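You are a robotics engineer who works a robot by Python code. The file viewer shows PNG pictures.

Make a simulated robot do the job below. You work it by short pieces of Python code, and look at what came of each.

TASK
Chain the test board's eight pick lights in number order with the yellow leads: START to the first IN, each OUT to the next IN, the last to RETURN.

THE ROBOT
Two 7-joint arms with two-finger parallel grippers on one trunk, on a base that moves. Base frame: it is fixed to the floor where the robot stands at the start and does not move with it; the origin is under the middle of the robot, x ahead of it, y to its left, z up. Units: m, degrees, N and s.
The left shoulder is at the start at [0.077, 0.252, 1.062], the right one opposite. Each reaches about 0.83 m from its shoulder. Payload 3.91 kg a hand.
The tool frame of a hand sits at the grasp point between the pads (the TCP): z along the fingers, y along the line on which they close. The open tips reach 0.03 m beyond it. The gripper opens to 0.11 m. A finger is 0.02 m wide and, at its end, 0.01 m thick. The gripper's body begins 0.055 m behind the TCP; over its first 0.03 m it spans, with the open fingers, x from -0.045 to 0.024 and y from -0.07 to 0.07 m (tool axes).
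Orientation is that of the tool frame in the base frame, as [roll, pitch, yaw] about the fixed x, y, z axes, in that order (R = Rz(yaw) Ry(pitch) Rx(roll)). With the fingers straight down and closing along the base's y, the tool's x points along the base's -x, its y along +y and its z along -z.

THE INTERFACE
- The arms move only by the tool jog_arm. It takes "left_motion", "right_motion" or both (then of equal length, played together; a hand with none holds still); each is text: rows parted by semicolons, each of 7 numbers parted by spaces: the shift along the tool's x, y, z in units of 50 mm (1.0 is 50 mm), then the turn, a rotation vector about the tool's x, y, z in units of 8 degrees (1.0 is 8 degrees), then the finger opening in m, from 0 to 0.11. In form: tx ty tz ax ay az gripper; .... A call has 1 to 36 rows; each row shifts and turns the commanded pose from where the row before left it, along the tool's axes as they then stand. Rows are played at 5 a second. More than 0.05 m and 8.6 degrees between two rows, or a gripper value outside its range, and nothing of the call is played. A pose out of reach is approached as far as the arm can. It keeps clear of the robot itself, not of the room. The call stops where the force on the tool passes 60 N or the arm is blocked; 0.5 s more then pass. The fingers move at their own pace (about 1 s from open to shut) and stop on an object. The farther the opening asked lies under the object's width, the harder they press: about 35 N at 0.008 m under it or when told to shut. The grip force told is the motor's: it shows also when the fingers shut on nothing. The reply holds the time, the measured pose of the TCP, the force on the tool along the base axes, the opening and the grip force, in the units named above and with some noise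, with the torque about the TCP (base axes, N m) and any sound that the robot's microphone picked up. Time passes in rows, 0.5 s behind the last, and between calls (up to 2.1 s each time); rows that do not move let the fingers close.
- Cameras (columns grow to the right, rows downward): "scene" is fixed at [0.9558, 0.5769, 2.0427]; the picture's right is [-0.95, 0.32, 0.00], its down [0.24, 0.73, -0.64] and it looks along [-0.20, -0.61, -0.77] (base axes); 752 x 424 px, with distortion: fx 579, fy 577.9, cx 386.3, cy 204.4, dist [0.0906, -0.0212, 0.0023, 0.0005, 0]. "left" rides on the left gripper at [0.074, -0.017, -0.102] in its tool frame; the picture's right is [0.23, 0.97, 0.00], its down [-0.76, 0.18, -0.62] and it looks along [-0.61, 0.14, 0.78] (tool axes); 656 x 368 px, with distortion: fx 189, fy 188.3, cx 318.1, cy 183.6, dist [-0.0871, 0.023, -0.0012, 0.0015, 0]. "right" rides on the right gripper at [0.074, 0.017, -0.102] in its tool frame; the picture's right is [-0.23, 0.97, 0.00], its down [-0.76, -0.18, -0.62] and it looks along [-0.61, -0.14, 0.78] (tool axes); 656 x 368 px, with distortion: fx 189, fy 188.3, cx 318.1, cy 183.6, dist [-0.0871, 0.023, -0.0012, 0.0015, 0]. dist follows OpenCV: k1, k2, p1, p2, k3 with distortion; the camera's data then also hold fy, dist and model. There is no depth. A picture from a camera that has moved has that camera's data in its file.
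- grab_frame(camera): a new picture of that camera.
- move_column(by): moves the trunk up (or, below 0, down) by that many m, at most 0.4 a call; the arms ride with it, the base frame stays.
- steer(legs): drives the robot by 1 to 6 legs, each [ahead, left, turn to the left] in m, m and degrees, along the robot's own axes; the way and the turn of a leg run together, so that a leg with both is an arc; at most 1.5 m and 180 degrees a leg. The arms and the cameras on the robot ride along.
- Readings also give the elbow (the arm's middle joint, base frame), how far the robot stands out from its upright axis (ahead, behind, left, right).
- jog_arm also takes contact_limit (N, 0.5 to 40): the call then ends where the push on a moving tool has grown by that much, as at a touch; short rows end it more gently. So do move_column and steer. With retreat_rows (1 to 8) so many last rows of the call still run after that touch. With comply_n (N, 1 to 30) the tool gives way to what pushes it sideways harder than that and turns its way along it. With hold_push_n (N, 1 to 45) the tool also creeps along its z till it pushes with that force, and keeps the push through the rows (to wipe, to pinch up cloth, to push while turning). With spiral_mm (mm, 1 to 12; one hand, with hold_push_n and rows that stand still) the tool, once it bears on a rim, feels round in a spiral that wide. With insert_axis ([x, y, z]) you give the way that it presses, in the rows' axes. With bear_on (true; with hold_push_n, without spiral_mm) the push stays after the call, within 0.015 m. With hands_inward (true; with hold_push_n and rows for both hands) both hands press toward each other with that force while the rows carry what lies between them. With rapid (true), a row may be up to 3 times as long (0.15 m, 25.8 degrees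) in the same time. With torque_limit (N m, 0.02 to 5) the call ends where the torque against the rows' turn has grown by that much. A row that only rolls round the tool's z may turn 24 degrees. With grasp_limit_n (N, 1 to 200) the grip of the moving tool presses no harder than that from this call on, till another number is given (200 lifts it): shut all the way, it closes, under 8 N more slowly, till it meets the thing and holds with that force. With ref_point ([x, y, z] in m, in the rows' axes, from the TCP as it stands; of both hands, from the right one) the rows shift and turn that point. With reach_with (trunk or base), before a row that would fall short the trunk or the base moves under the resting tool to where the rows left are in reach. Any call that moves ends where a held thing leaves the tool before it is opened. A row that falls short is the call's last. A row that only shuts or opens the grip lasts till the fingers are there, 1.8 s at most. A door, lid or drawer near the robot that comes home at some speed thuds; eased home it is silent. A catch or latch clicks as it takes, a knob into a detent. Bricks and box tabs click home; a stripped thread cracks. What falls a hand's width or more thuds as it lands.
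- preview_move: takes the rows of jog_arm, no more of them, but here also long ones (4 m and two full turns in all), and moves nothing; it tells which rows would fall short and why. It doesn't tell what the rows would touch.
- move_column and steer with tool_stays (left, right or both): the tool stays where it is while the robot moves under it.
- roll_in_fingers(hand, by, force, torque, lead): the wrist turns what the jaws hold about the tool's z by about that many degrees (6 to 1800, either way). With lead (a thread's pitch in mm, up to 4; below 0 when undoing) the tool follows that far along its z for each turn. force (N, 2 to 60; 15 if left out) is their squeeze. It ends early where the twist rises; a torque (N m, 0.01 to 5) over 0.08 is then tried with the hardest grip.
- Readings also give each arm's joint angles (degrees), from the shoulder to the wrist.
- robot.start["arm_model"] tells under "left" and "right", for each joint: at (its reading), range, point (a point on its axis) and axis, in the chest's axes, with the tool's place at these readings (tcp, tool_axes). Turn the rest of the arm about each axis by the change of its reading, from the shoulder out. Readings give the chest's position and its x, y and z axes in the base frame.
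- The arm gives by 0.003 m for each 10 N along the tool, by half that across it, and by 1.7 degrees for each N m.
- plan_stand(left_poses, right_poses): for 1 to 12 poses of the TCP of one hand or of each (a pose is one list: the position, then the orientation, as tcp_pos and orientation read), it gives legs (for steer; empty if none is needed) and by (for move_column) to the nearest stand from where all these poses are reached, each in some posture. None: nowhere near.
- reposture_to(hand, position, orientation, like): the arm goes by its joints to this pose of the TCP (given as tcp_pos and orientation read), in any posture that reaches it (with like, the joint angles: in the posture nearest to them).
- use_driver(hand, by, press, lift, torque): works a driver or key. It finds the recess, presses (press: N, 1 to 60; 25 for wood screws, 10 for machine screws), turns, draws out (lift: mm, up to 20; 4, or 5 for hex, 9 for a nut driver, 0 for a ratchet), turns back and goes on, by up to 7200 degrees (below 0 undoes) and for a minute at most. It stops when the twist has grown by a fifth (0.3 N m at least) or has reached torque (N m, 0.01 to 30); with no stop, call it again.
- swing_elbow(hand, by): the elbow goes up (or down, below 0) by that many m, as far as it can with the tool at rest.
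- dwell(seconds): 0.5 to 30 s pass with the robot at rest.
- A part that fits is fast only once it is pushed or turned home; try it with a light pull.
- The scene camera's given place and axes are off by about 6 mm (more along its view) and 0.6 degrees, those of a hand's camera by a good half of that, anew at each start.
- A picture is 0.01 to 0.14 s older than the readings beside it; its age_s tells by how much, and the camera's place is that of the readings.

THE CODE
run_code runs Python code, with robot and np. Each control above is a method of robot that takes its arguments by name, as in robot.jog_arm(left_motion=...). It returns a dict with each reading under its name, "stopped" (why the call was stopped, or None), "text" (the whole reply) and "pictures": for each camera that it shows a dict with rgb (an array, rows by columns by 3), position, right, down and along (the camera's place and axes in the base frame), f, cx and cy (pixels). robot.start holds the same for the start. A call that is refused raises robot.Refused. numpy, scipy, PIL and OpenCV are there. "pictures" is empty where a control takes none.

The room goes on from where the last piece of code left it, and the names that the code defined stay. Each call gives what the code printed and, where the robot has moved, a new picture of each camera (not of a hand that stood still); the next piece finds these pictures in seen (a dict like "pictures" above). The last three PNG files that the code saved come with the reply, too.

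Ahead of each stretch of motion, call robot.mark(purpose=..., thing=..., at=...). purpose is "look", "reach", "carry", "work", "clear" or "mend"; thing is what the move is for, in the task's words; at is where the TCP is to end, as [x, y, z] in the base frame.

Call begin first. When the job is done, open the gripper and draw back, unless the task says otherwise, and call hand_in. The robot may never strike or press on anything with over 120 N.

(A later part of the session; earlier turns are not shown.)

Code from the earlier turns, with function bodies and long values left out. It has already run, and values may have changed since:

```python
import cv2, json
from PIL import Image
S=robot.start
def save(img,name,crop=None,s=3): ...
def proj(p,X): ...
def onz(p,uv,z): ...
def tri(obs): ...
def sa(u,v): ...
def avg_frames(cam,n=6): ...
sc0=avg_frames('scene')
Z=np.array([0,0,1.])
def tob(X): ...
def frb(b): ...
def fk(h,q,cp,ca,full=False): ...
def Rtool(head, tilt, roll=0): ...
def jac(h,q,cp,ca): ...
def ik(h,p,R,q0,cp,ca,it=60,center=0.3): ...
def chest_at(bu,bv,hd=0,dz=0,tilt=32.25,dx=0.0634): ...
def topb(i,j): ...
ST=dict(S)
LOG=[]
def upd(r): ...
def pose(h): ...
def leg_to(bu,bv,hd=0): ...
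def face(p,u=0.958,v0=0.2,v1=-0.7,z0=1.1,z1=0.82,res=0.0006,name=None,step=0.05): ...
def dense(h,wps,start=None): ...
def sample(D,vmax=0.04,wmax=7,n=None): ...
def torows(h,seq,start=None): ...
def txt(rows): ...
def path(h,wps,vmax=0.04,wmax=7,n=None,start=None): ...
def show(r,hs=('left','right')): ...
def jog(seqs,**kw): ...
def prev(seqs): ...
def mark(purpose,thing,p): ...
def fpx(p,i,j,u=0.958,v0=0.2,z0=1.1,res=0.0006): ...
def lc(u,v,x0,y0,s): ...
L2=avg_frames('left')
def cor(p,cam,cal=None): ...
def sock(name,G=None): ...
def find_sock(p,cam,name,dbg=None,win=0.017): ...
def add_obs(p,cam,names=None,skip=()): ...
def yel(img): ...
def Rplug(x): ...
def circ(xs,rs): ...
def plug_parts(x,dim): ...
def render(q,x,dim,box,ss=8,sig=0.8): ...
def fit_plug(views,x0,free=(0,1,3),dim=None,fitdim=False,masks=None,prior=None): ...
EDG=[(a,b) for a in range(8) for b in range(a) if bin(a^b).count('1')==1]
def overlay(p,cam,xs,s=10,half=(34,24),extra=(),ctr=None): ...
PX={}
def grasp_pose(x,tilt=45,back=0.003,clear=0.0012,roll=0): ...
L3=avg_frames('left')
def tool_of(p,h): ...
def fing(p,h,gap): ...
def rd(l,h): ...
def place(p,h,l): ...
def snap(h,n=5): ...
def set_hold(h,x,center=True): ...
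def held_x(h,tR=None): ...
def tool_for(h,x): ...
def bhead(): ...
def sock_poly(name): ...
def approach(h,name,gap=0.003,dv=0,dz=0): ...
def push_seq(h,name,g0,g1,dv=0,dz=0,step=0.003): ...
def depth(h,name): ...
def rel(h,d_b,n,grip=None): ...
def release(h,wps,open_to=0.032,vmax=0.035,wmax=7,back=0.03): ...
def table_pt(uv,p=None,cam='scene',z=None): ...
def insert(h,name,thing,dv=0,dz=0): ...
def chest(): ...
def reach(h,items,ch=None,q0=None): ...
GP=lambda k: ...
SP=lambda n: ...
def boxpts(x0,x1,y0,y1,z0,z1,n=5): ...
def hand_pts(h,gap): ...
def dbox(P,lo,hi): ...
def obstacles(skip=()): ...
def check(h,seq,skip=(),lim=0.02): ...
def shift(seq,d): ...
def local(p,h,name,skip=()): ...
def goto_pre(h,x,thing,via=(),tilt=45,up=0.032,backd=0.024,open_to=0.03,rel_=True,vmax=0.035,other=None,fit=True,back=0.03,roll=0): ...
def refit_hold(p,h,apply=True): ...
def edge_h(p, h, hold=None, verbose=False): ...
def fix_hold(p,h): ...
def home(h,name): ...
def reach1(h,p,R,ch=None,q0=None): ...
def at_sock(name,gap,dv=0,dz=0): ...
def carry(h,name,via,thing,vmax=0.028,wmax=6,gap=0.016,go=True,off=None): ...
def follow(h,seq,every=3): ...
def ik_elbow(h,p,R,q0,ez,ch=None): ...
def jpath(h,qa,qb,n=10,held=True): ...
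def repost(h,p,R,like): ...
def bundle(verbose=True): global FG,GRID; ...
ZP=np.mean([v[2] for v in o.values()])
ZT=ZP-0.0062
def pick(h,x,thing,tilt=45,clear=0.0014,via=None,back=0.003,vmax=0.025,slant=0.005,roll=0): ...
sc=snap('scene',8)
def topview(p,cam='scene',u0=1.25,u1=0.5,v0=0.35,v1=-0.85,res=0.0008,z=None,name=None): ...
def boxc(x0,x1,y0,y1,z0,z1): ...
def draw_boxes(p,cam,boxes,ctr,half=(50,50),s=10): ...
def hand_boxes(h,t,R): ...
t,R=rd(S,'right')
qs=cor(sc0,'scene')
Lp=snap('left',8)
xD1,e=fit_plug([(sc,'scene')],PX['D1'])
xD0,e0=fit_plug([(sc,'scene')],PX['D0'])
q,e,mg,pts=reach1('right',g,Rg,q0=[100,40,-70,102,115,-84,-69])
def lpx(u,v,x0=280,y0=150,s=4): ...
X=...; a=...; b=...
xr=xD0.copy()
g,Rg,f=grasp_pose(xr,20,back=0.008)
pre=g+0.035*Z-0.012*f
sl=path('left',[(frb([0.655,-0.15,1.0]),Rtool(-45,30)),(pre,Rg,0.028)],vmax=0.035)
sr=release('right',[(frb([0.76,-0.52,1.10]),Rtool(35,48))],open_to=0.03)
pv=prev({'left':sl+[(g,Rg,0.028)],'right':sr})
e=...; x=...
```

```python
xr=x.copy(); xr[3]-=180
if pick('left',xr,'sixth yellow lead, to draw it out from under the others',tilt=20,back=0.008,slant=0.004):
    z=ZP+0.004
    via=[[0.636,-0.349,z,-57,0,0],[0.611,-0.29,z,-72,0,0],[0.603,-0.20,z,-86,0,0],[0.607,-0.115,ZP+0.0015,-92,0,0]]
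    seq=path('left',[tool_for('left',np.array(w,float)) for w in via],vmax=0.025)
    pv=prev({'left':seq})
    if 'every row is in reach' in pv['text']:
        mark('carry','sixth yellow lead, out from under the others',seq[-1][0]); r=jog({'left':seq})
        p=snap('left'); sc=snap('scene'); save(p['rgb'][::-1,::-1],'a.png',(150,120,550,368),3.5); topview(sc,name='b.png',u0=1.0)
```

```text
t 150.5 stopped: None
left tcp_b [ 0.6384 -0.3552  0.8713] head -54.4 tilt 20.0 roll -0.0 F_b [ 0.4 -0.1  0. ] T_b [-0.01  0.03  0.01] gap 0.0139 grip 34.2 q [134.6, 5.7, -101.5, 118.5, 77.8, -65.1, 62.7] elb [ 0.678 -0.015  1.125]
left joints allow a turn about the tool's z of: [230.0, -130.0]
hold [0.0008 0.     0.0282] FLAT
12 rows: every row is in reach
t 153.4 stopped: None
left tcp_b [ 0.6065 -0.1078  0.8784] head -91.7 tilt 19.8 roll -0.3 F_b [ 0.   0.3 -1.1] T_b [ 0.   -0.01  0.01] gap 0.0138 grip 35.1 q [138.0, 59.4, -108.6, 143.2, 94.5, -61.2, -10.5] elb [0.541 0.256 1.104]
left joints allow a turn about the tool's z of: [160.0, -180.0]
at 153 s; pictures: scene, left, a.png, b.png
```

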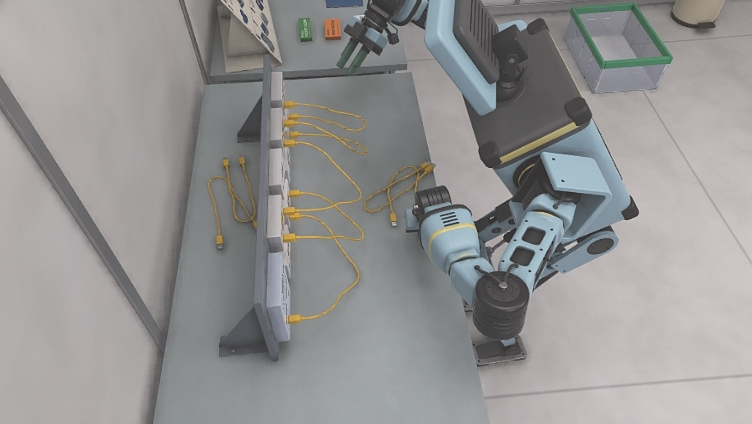

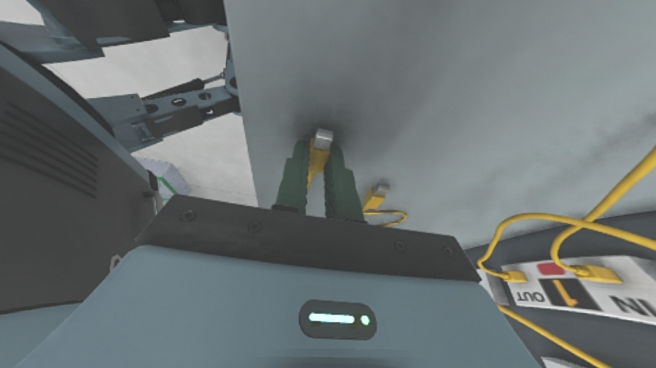

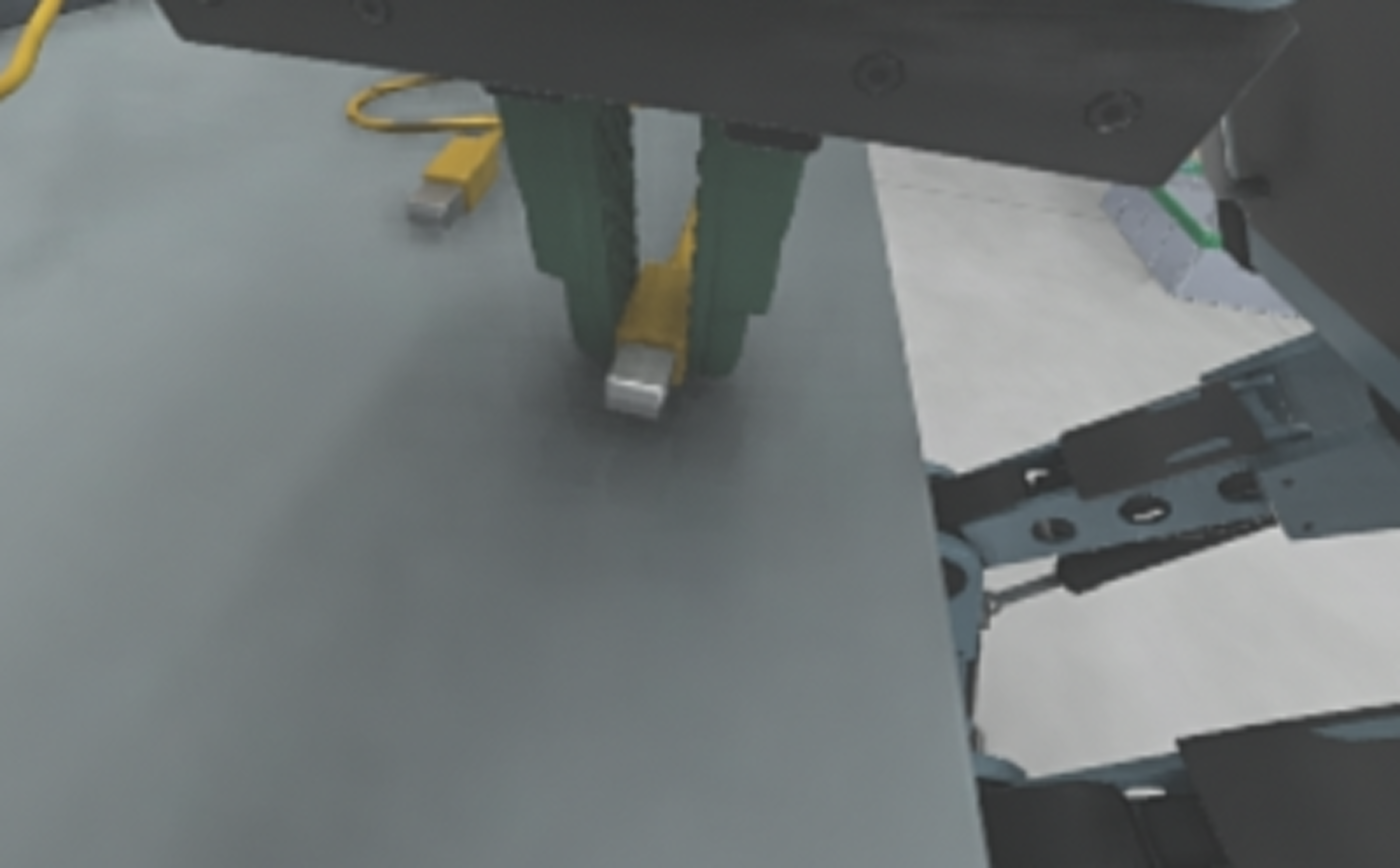

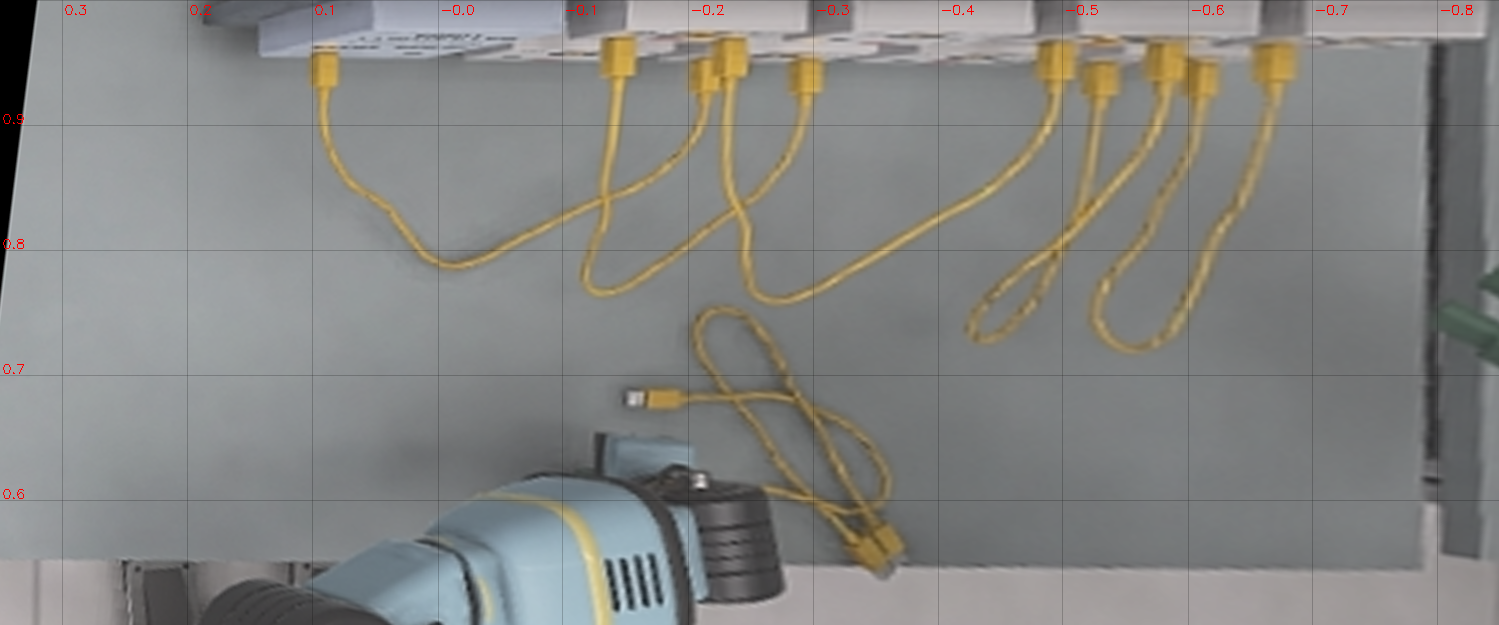

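```python
sc=snap('scene',12); save(sc['rgb'],'a.png',(355,150,445,235),13)
pr=snap('right'); topview(sc,name='b.png',u0=0.8,u1=0.5,v0=-0.08,v1=-0.45,res=0.0003)
```

```text
at 153 s; pictures: a.png, b.png
```

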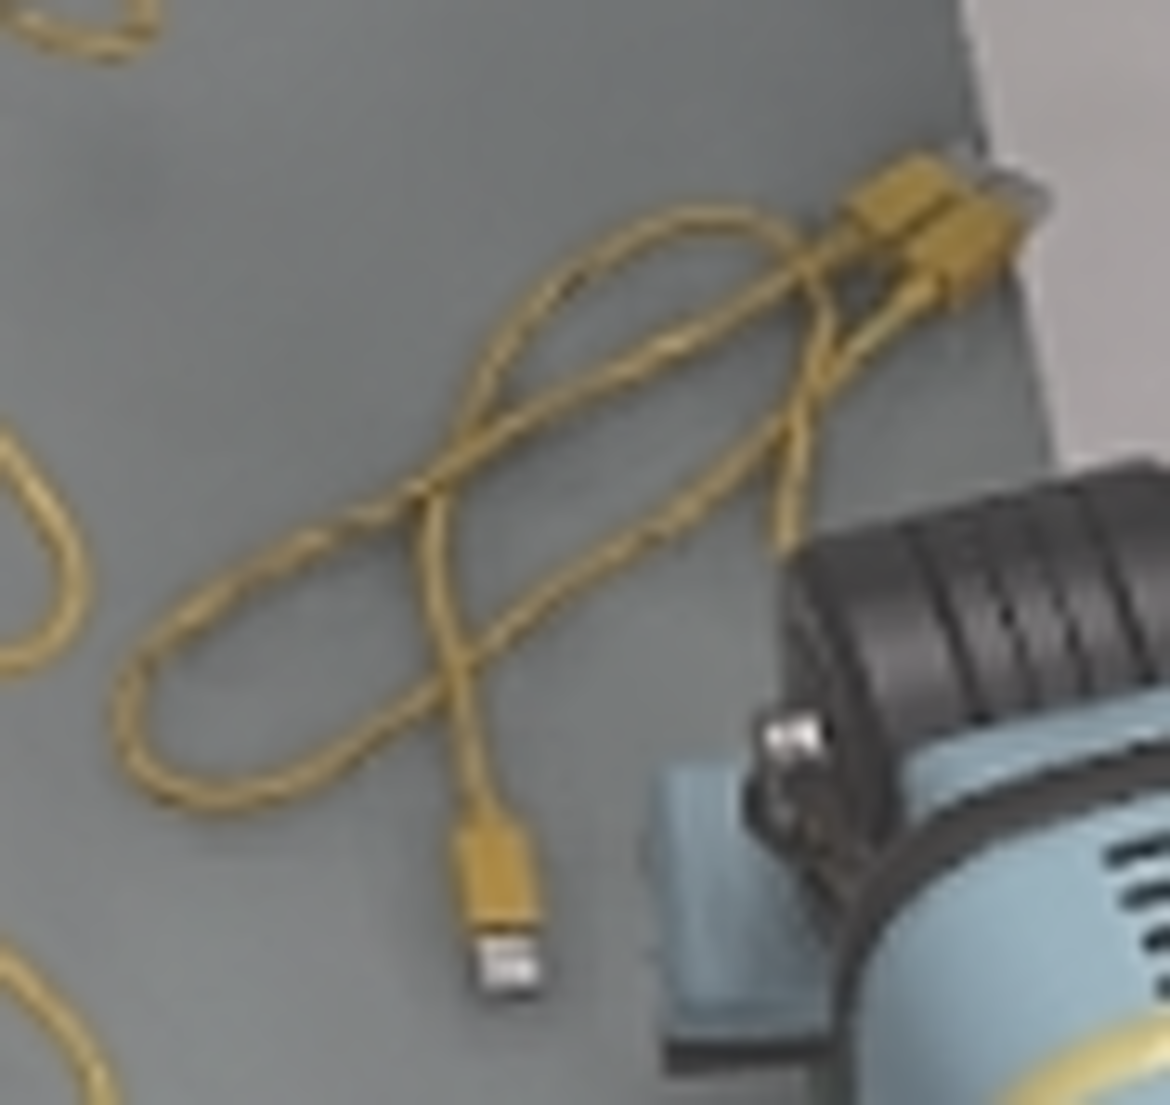

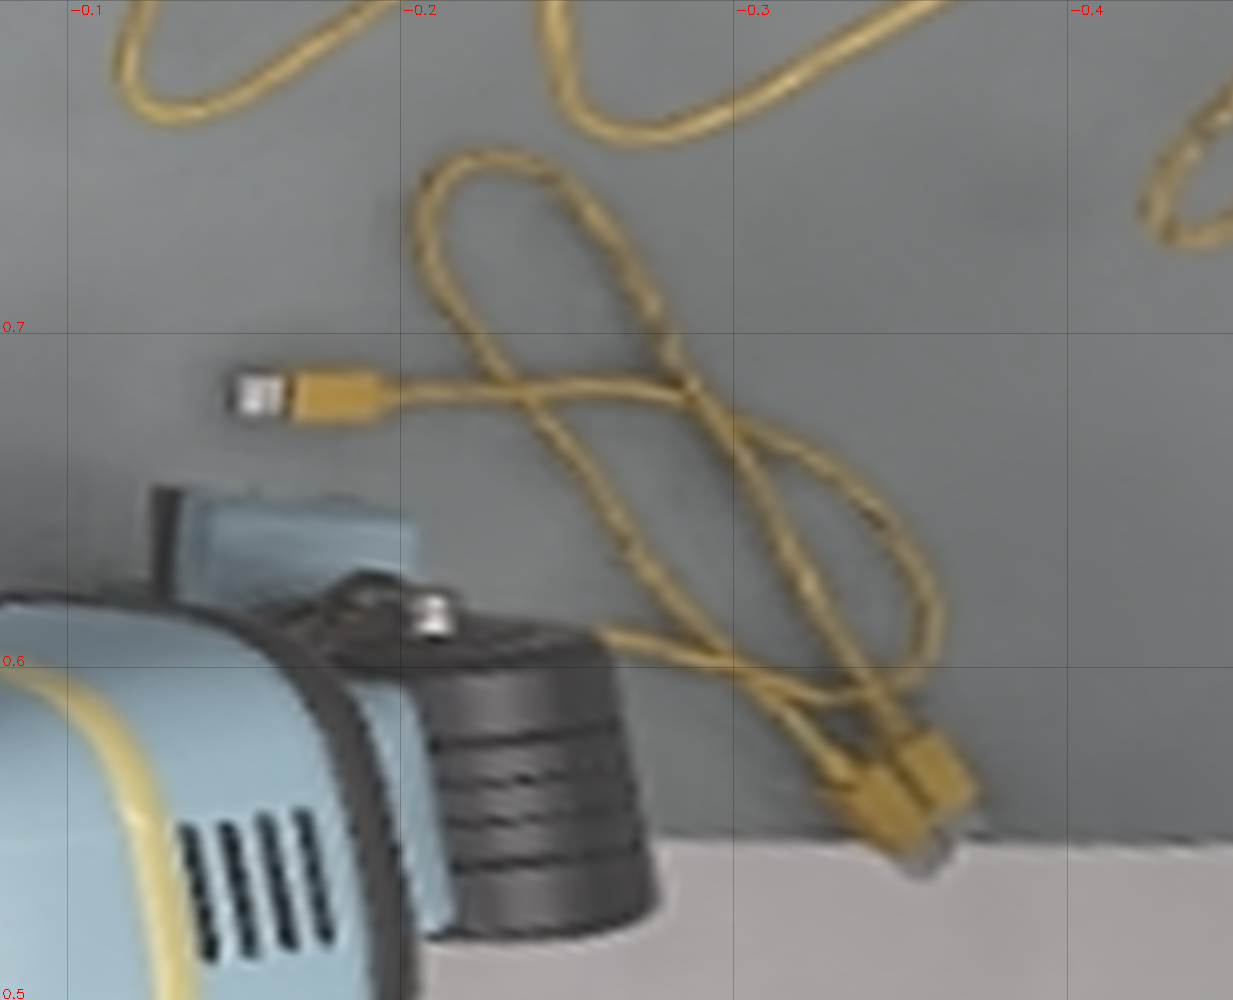

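```python
xs=np.r_[0.638,-0.3135,ZT+0.004,24,0,0]
g,Rg,f=grasp_pose(xs,12,back=0.004,clear=0.0008); pre=g+0.035*Z-0.008*f
seq=path('right',[(frb([0.67,-0.38,1.02]),Rtool(28,25)),(pre,Rg,0.02)],vmax=0.035)
follow('right',seq); check('right',seq+[(g,Rg,0.02)])
pv=prev({'right':seq+[(g,Rg,0.02)]})
if 'every row is in reach' in pv['text']:
    mark('mend','yellow lead that came along with the other',g); r=jog({'right':seq})
    p=snap('right'); save(p['rgb'][::-1,::-1],'a.png',(200,130,480,330),5)
    topview(p,'right',name='b.png',u0=0.72,u1=0.53,v0=-0.22,v1=-0.42,res=0.0002,z=ZT+0.005)
```

```text
0 0.0 [113.  63. -43. 128.  88. -83.  29.] elb [ 0.52 -0.81  1.06] wr [ 0.64 -0.58  1.23]
3 0.0 [123.  50. -55. 134.  87. -94.  52.] elb [ 0.58 -0.76  1.08] wr [ 0.61 -0.49  1.22]
6 0.0 [129.  36. -70. 135.  89. -96.  72.] elb [ 0.63 -0.7   1.1 ] wr [ 0.6  -0.4   1.18]
9 0.0 [126.  26. -84. 134.  85. -91.  83.] elb [ 0.66 -0.64  1.09] wr [ 0.59 -0.34  1.11]
10 0.0 [126.  25. -87. 133.  84. -90.  84.] elb [ 0.66 -0.63  1.08] wr [ 0.59 -0.33  1.09]
close: {('finger', 'table'): (0.0008, 11)}
12 rows: every row is in reach
t 156.2 stopped: None
right tcp_b [ 0.6304 -0.3155  0.9093] head 24.2 tilt 12.1 roll 0.4 F_b [-0.2 -0.9 -0.1] T_b [-0.03 -0.01  0.  ] gap 0.0203 grip 0.1 q [118.6, 24.0, -79.8, 133.5, 81.5, -97.0, 83.7] elb [ 0.667 -0.628  1.046]
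right joints allow a turn about the tool's z of: [90.0, -250.0]
at 156 s; pictures: scene, right, a.png, b.png
```

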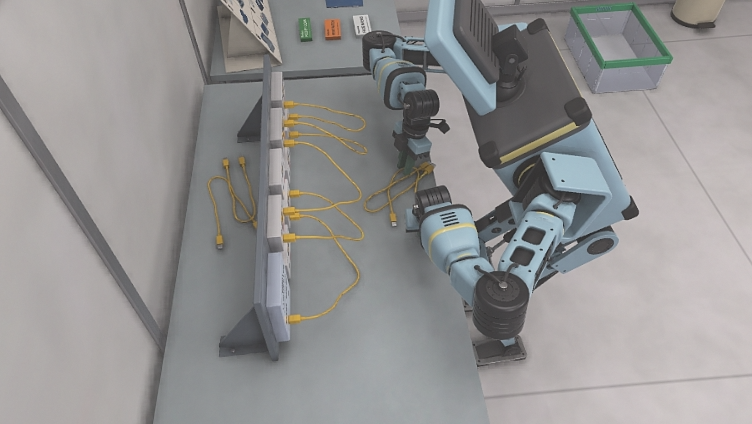

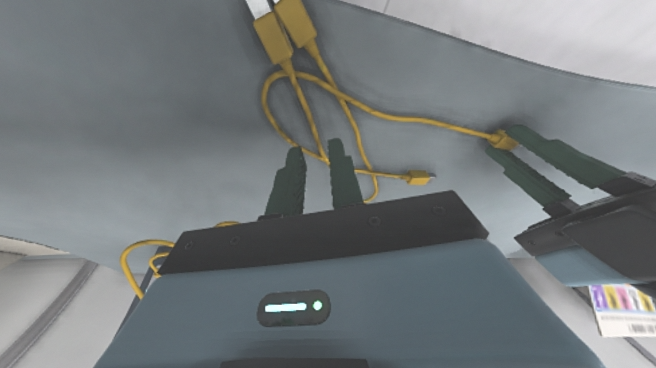

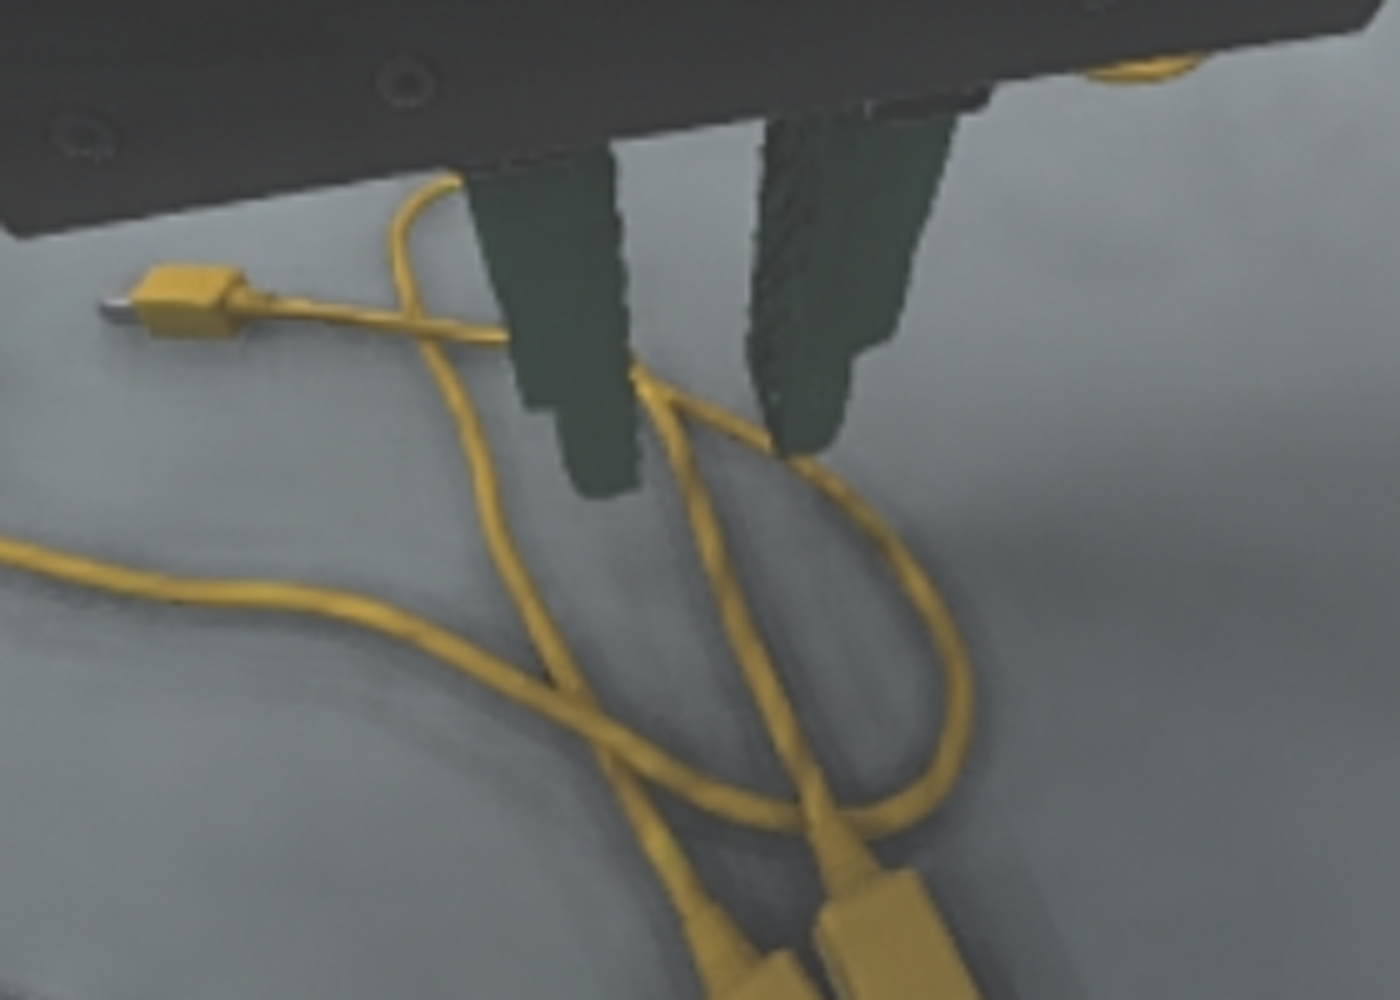

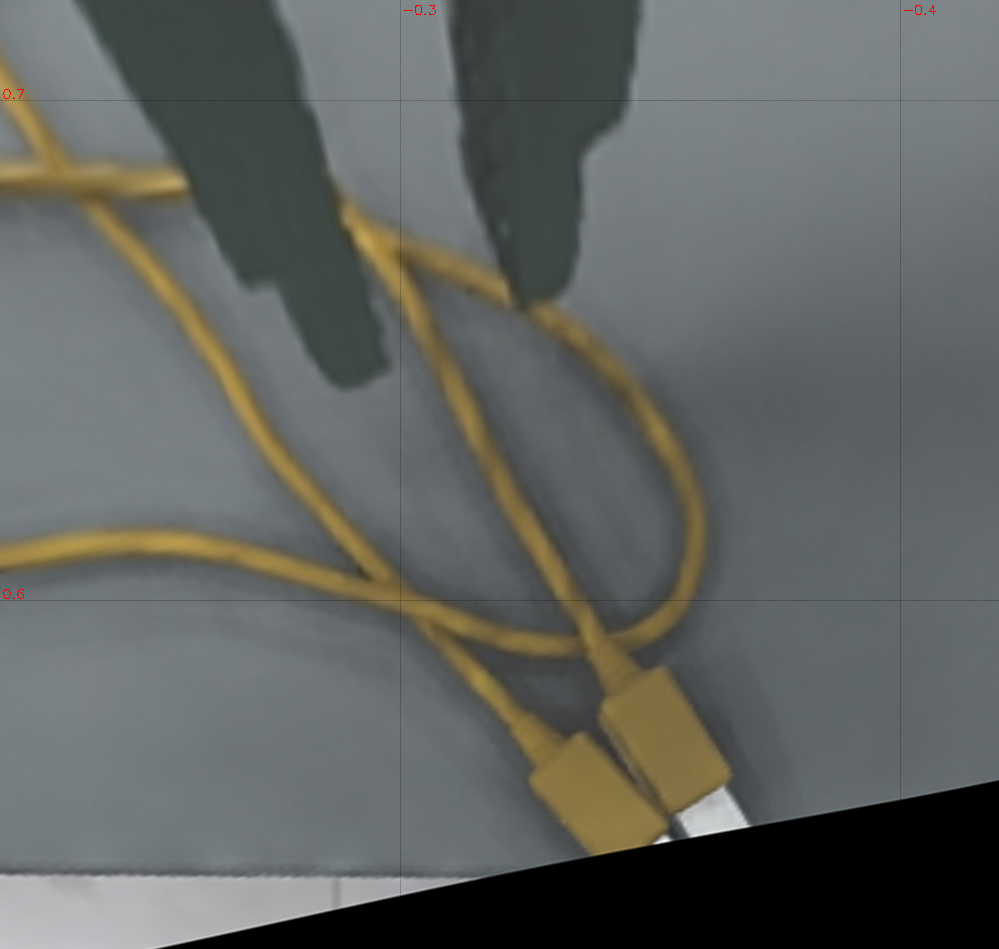

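```python
xs=np.r_[0.631,-0.3163,ZT+0.004,24,0,0]
g,Rg,f=grasp_pose(xs,12,back=0.004,clear=0.0008)
seq=path('right',[(g+0.012*Z,Rg),(g,Rg)],vmax=0.013); seq+=[(g,Rg,0.0)]+[(g+0.009*Z,Rg,0.0),(g+0.018*Z,Rg,0.0)]
r=jog({'right':seq})
if r['stopped'] is None and ST['right_finger_gap']>0.001:
    z=ZP+0.003
    via=[[0.622,-0.06,z,-98,0,0],[0.636,0.01,z,-95,0,0],[0.636,0.075,ZP+0.001,-90,0,0]]
    seq=path('left',[tool_for('left',np.array(w,float)) for w in via],vmax=0.025)
    pv=prev({'left':seq})
    if 'every row is in reach' in pv['text']:
        mark('mend','yellow lead, drawn out of the other',seq[-1][0]); r=jog({'left':seq})
sc=snap('scene'); topview(sc,name='b.png',u0=0.85,u1=0.5,v0=0.2,v1=-0.5,res=0.0005)
```

```text
t 158.7 stopped: None
right tcp_b [ 0.6292 -0.318   0.8929] head 23.9 tilt 12.0 roll -0.2 F_b [ 0.3  0.1 -0.1] T_b [ 0.03 -0.03  0.  ] gap 0.003 grip 35.2 q [117.0, 24.0, -82.7, 133.6, 78.2, -96.1, 84.1] elb [ 0.667 -0.63   1.039]
right joints allow a turn about the tool's z of: [90.0, -260.0]
9 rows: every row is in reach
t 161.0 stopped: None
left tcp_b [0.6389 0.0852 0.8741] head -90.1 tilt 20.0 roll 0.5 F_b [-0.1 -0.7 -0.4] T_b [-0.01  0.02  0.02] gap 0.0138 grip 34.4 q [134.5, 90.9, -104.6, 128.7, 104.5, -75.9, -54.7] elb [0.377 0.316 1.061]
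left joints allow a turn about the tool's z of: [110.0, -220.0]
at 161 s; pictures: scene, right, left, b.png
```

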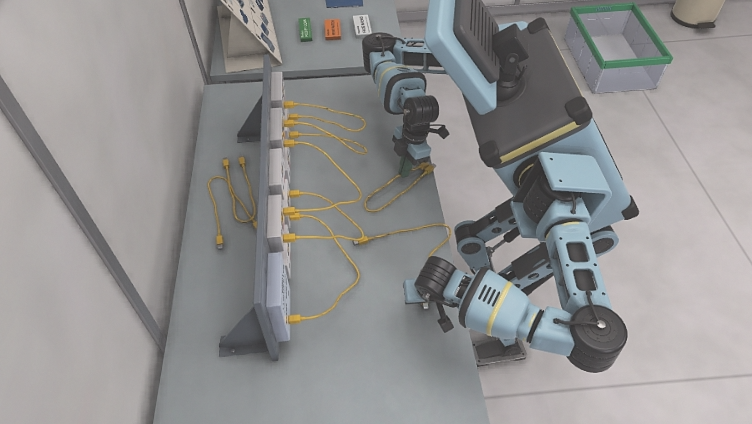

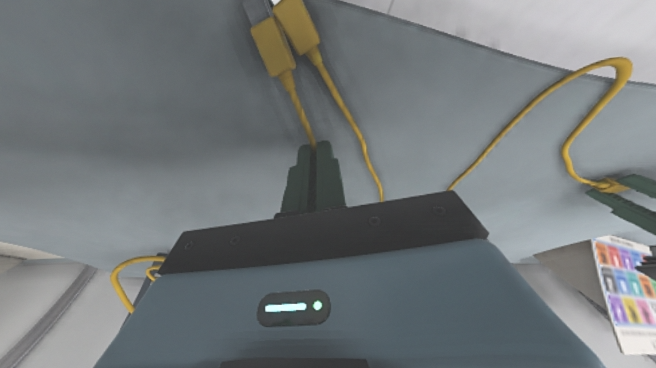

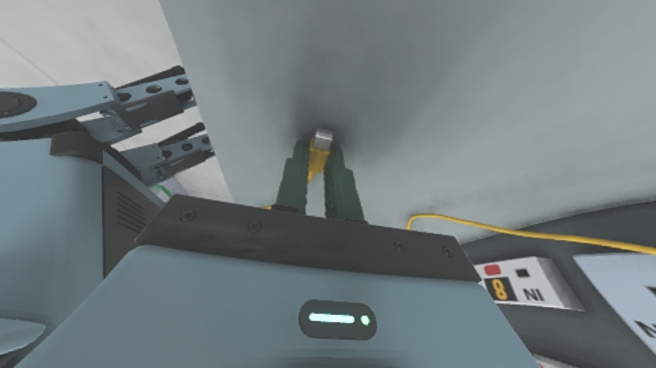

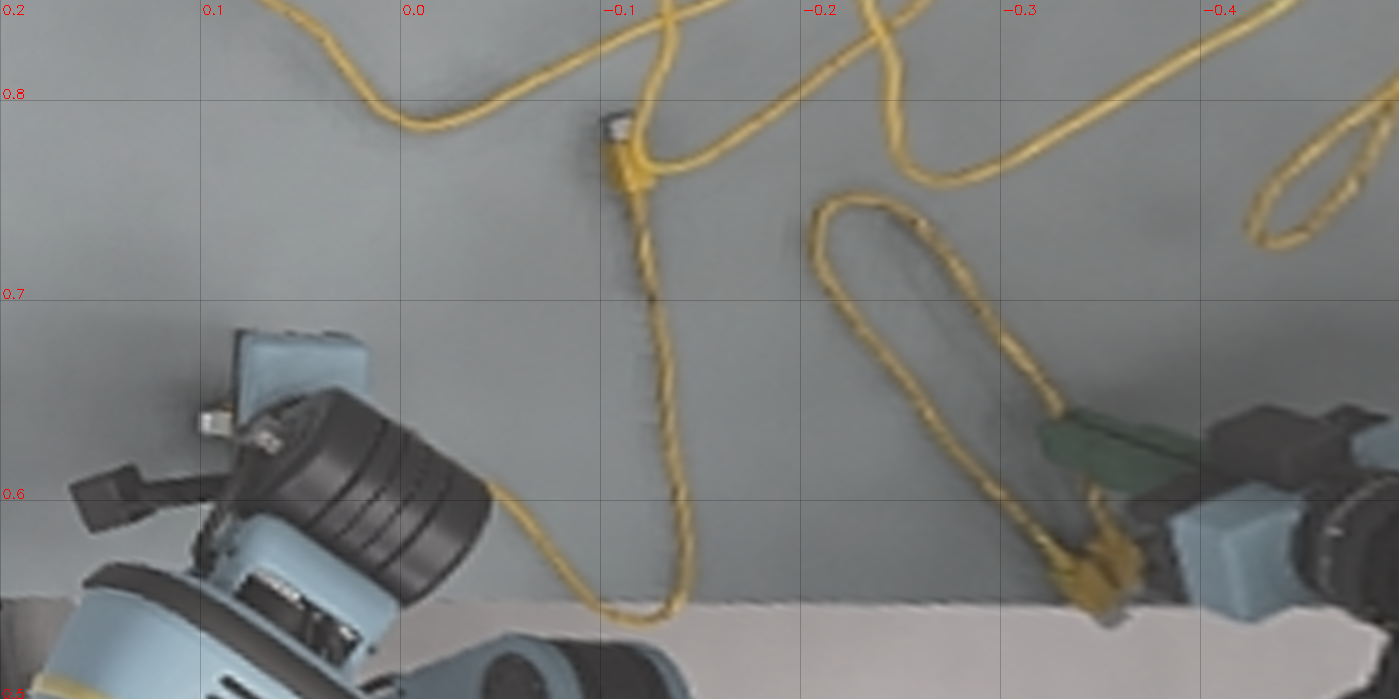

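```python
xa=np.r_[0.646,-0.337,ZT,41,0,0]; xb=np.r_[0.664,-0.352,ZT,60,0,0]
ga,Ra,_=grasp_pose(xa,12,back=0.004,clear=0.012); gb,Rb,_=grasp_pose(xb,12,back=0.004,clear=0.002)
sr=path('right',[(ga,Ra),(gb,Rb)],vmax=0.02,wmax=5)
sl=release('left',[(frb([0.645,-0.02,0.985]),Rtool(-98,38))],open_to=0.03)
pv=prev({'left':sl,'right':sr})
if 'every row is in reach' in pv['text']:
    mark('mend','sixth yellow lead, plug away from the edge',gb); r=jog({'left':sl,'right':sr})
    p=snap('right'); sc=snap('scene'); topview(sc,name='b.png',u0=0.85,u1=0.5,v0=0.2,v1=-0.5,res=0.0005)
    topview(p,'right',name='a.png',u0=0.72,u1=0.52,v0=-0.28,v1=-0.5,res=0.00025,z=ZP)
```

```text
9 rows: every row is in reach
t 163.2 stopped: None
left tcp_b [ 0.6442 -0.0201  0.984 ] head -98.1 tilt 38.1 roll -0.2 F_b [-0.2  0.8 -0.8] T_b [ 0.01 -0.06  0.01] gap 0.0298 grip 0.1 q [146.0, 79.1, -101.6, 127.3, 130.5, -72.5, -52.8] elb [0.436 0.303 1.092]
right tcp_b [ 0.6638 -0.352   0.8731] head 59.9 tilt 11.9 roll -0.1 F_b [ 0.  -0.1 -1. ] T_b [-0.02  0.01  0.  ] gap 0.003 grip 35.0 q [114.6, 35.6, -82.5, 130.4, 80.3, -86.7, 34.3] elb [ 0.638 -0.692  1.026]
left joints allow a turn about the tool's z of: [120.0, -230.0]
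right joints allow a turn about the tool's z of: [140.0, -200.0]
at 163 s; pictures: scene, right, left, b.png, a.png
```

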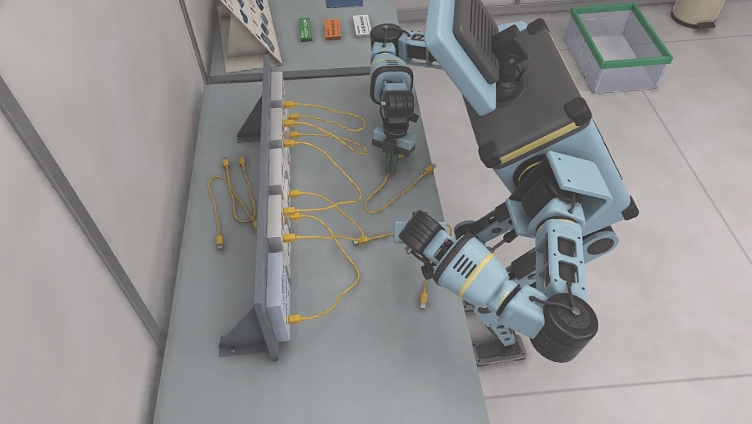

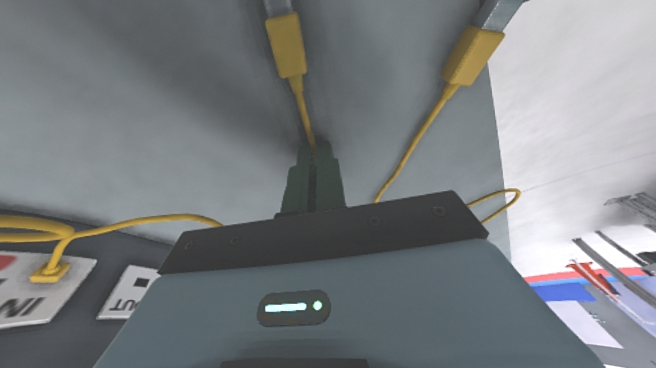

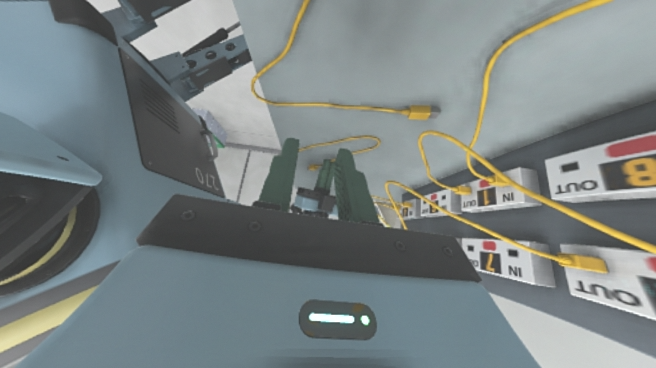

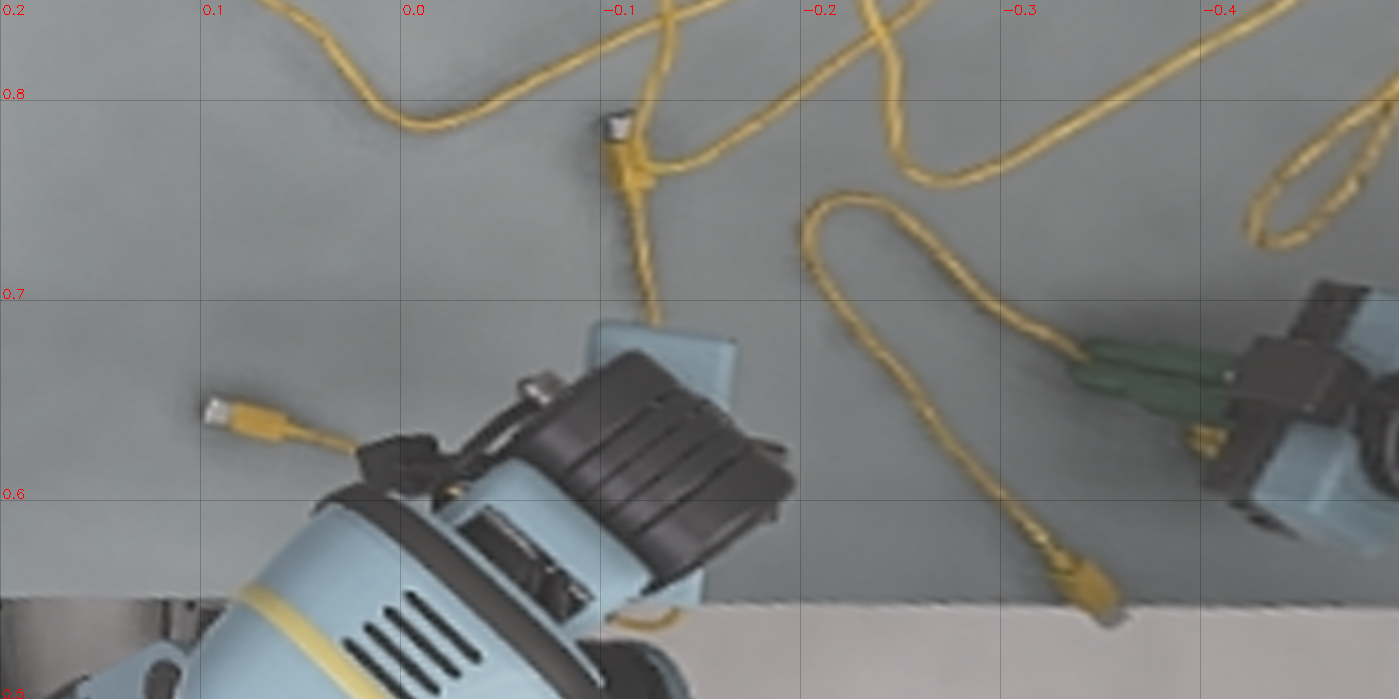

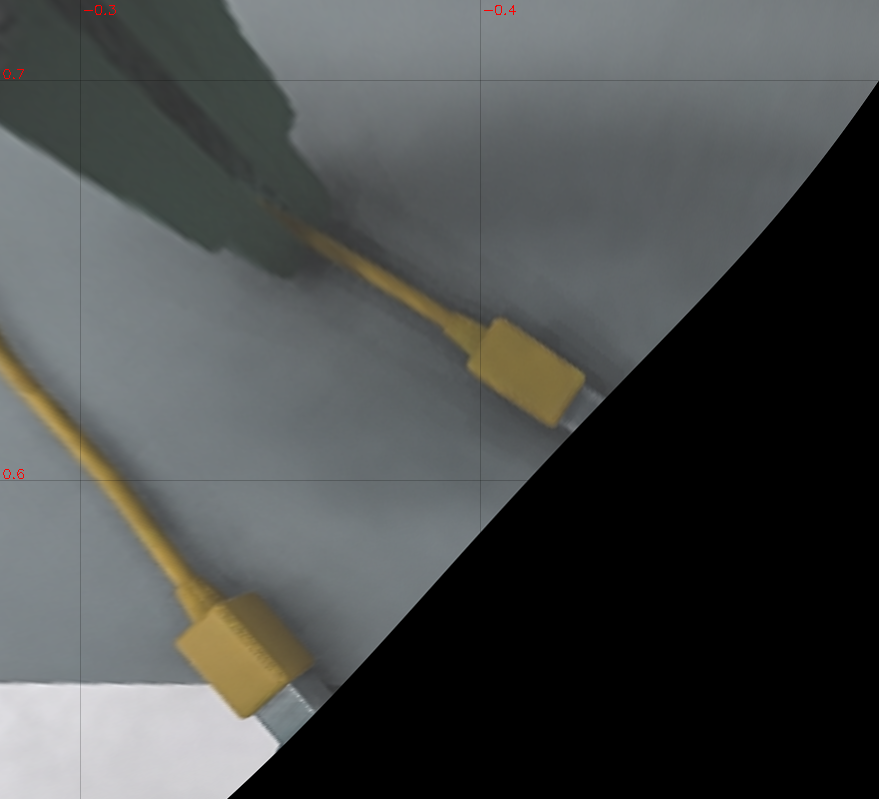

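```python
xE1,e=fit_plug([(p,'right')],np.r_[0.627,-0.412,ZP,-123,0,0]); print(xE1,e)
xE0,e=fit_plug([(p,'right')],np.r_[0.556,-0.341,ZP,-142,0,0]); print(xE0,e)
Image.fromarray(np.hstack([overlay(p,'right',[xE1],s=7,half=(45,55)),overlay(p,'right',[xE0],s=7,half=(55,55))])).save('c.png')
p_,R_=pose('right')
sr=[(p_,R_,0.016)]+path('right',[(p_+0.05*Z,R_,0.02),(frb([0.66,-0.50,1.02]),Rtool(35,28),0.03),(frb([0.74,-0.68,1.04]),Rtool(5,45),0.03)],vmax=0.04,start=(p_,R_,0.016))
g,Rg,f=grasp_pose(xE1,50); pre=g+0.032*Z-0.024*f
sl=path('left',[(frb([0.655,-0.24,0.97]),Rtool(-114,46)),(pre,Rg,0.03)],vmax=0.035)
sl=[pose('left')+(0.03,)]*3+sl
print(len(sl),len(sr)); follow('left',sl,4)
pv=prev({'left':sl+[(g,Rg,0.03)],'right':sr})
if 'every row is in reach' in pv['text']:
    mark('reach','sixth yellow lead, plug for 6 IN',g); r=jog({'left':sl,'right':sr})
    p=snap('left'); x,e=fit_plug([(p,'left')],xE1); print(x,e)
    Image.fromarray(overlay(p,'left',[x],s=8,half=(80,55))).save('a.png')
```

```text
[   0.6263   -0.4117    0.8472 -124.554     0.        0.    ] 0.17676537
[   0.5572   -0.3417    0.8472 -137.495     0.        0.    ] 0.18742651
15 14
0 0.0 [141.  79. -96. 127. 130. -73. -52.] elb [0.44 0.3  1.09] wr [0.66 0.1  1.13]
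4 0.0 [129.  71. -84. 128. 128. -70. -47.] elb [0.49 0.29 1.08] wr [0.67 0.05 1.13]
8 0.0 [120.  46. -78. 122. 121. -63. -40.] elb [0.6  0.2  1.06] wr [ 0.7  -0.08  1.11]
12 0.0 [110.  23. -78. 108. 113. -62. -43.] elb [0.66 0.08 1.  ] wr [ 0.73 -0.21  1.05]
14 0.0 [106.  15. -78. 101. 110. -63. -47.] elb [0.67 0.04 0.98] wr [ 0.73 -0.26  1.02]
16 rows: every row is in reach
t 167.1 stopped: None
left tcp_b [ 0.6522 -0.3763  0.9019] head -124.6 tilt 50.0 roll 0.1 F_b [-1.   0.4 -0.1] T_b [-0.01  0.02  0.01] gap 0.0298 grip 0.0 q [124.9, 15.8, -99.5, 101.4, 132.8, -46.5, -59.5] elb [0.68  0.043 1.073]
right tcp_b [ 0.7401 -0.678   1.0398] head 5.3 tilt 44.9 roll 0.3 F_b [0.7 0.8 0. ] T_b [ 0.01  0.02 -0.02] gap 0.0302 grip 0.0 q [116.1, 92.4, -60.9, 129.7, 80.4, -69.8, 35.3] elb [ 0.367 -0.854  1.075]
left joints allow a turn about the tool's z of: [120.0, -250.0]
right joints allow a turn about the tool's z of: [130.0, -200.0]
[   0.6276   -0.409     0.8472 -121.9611    0.        0.    ] 0.15113409
at 167 s; pictures: scene, right, left, c.png, a.png
```

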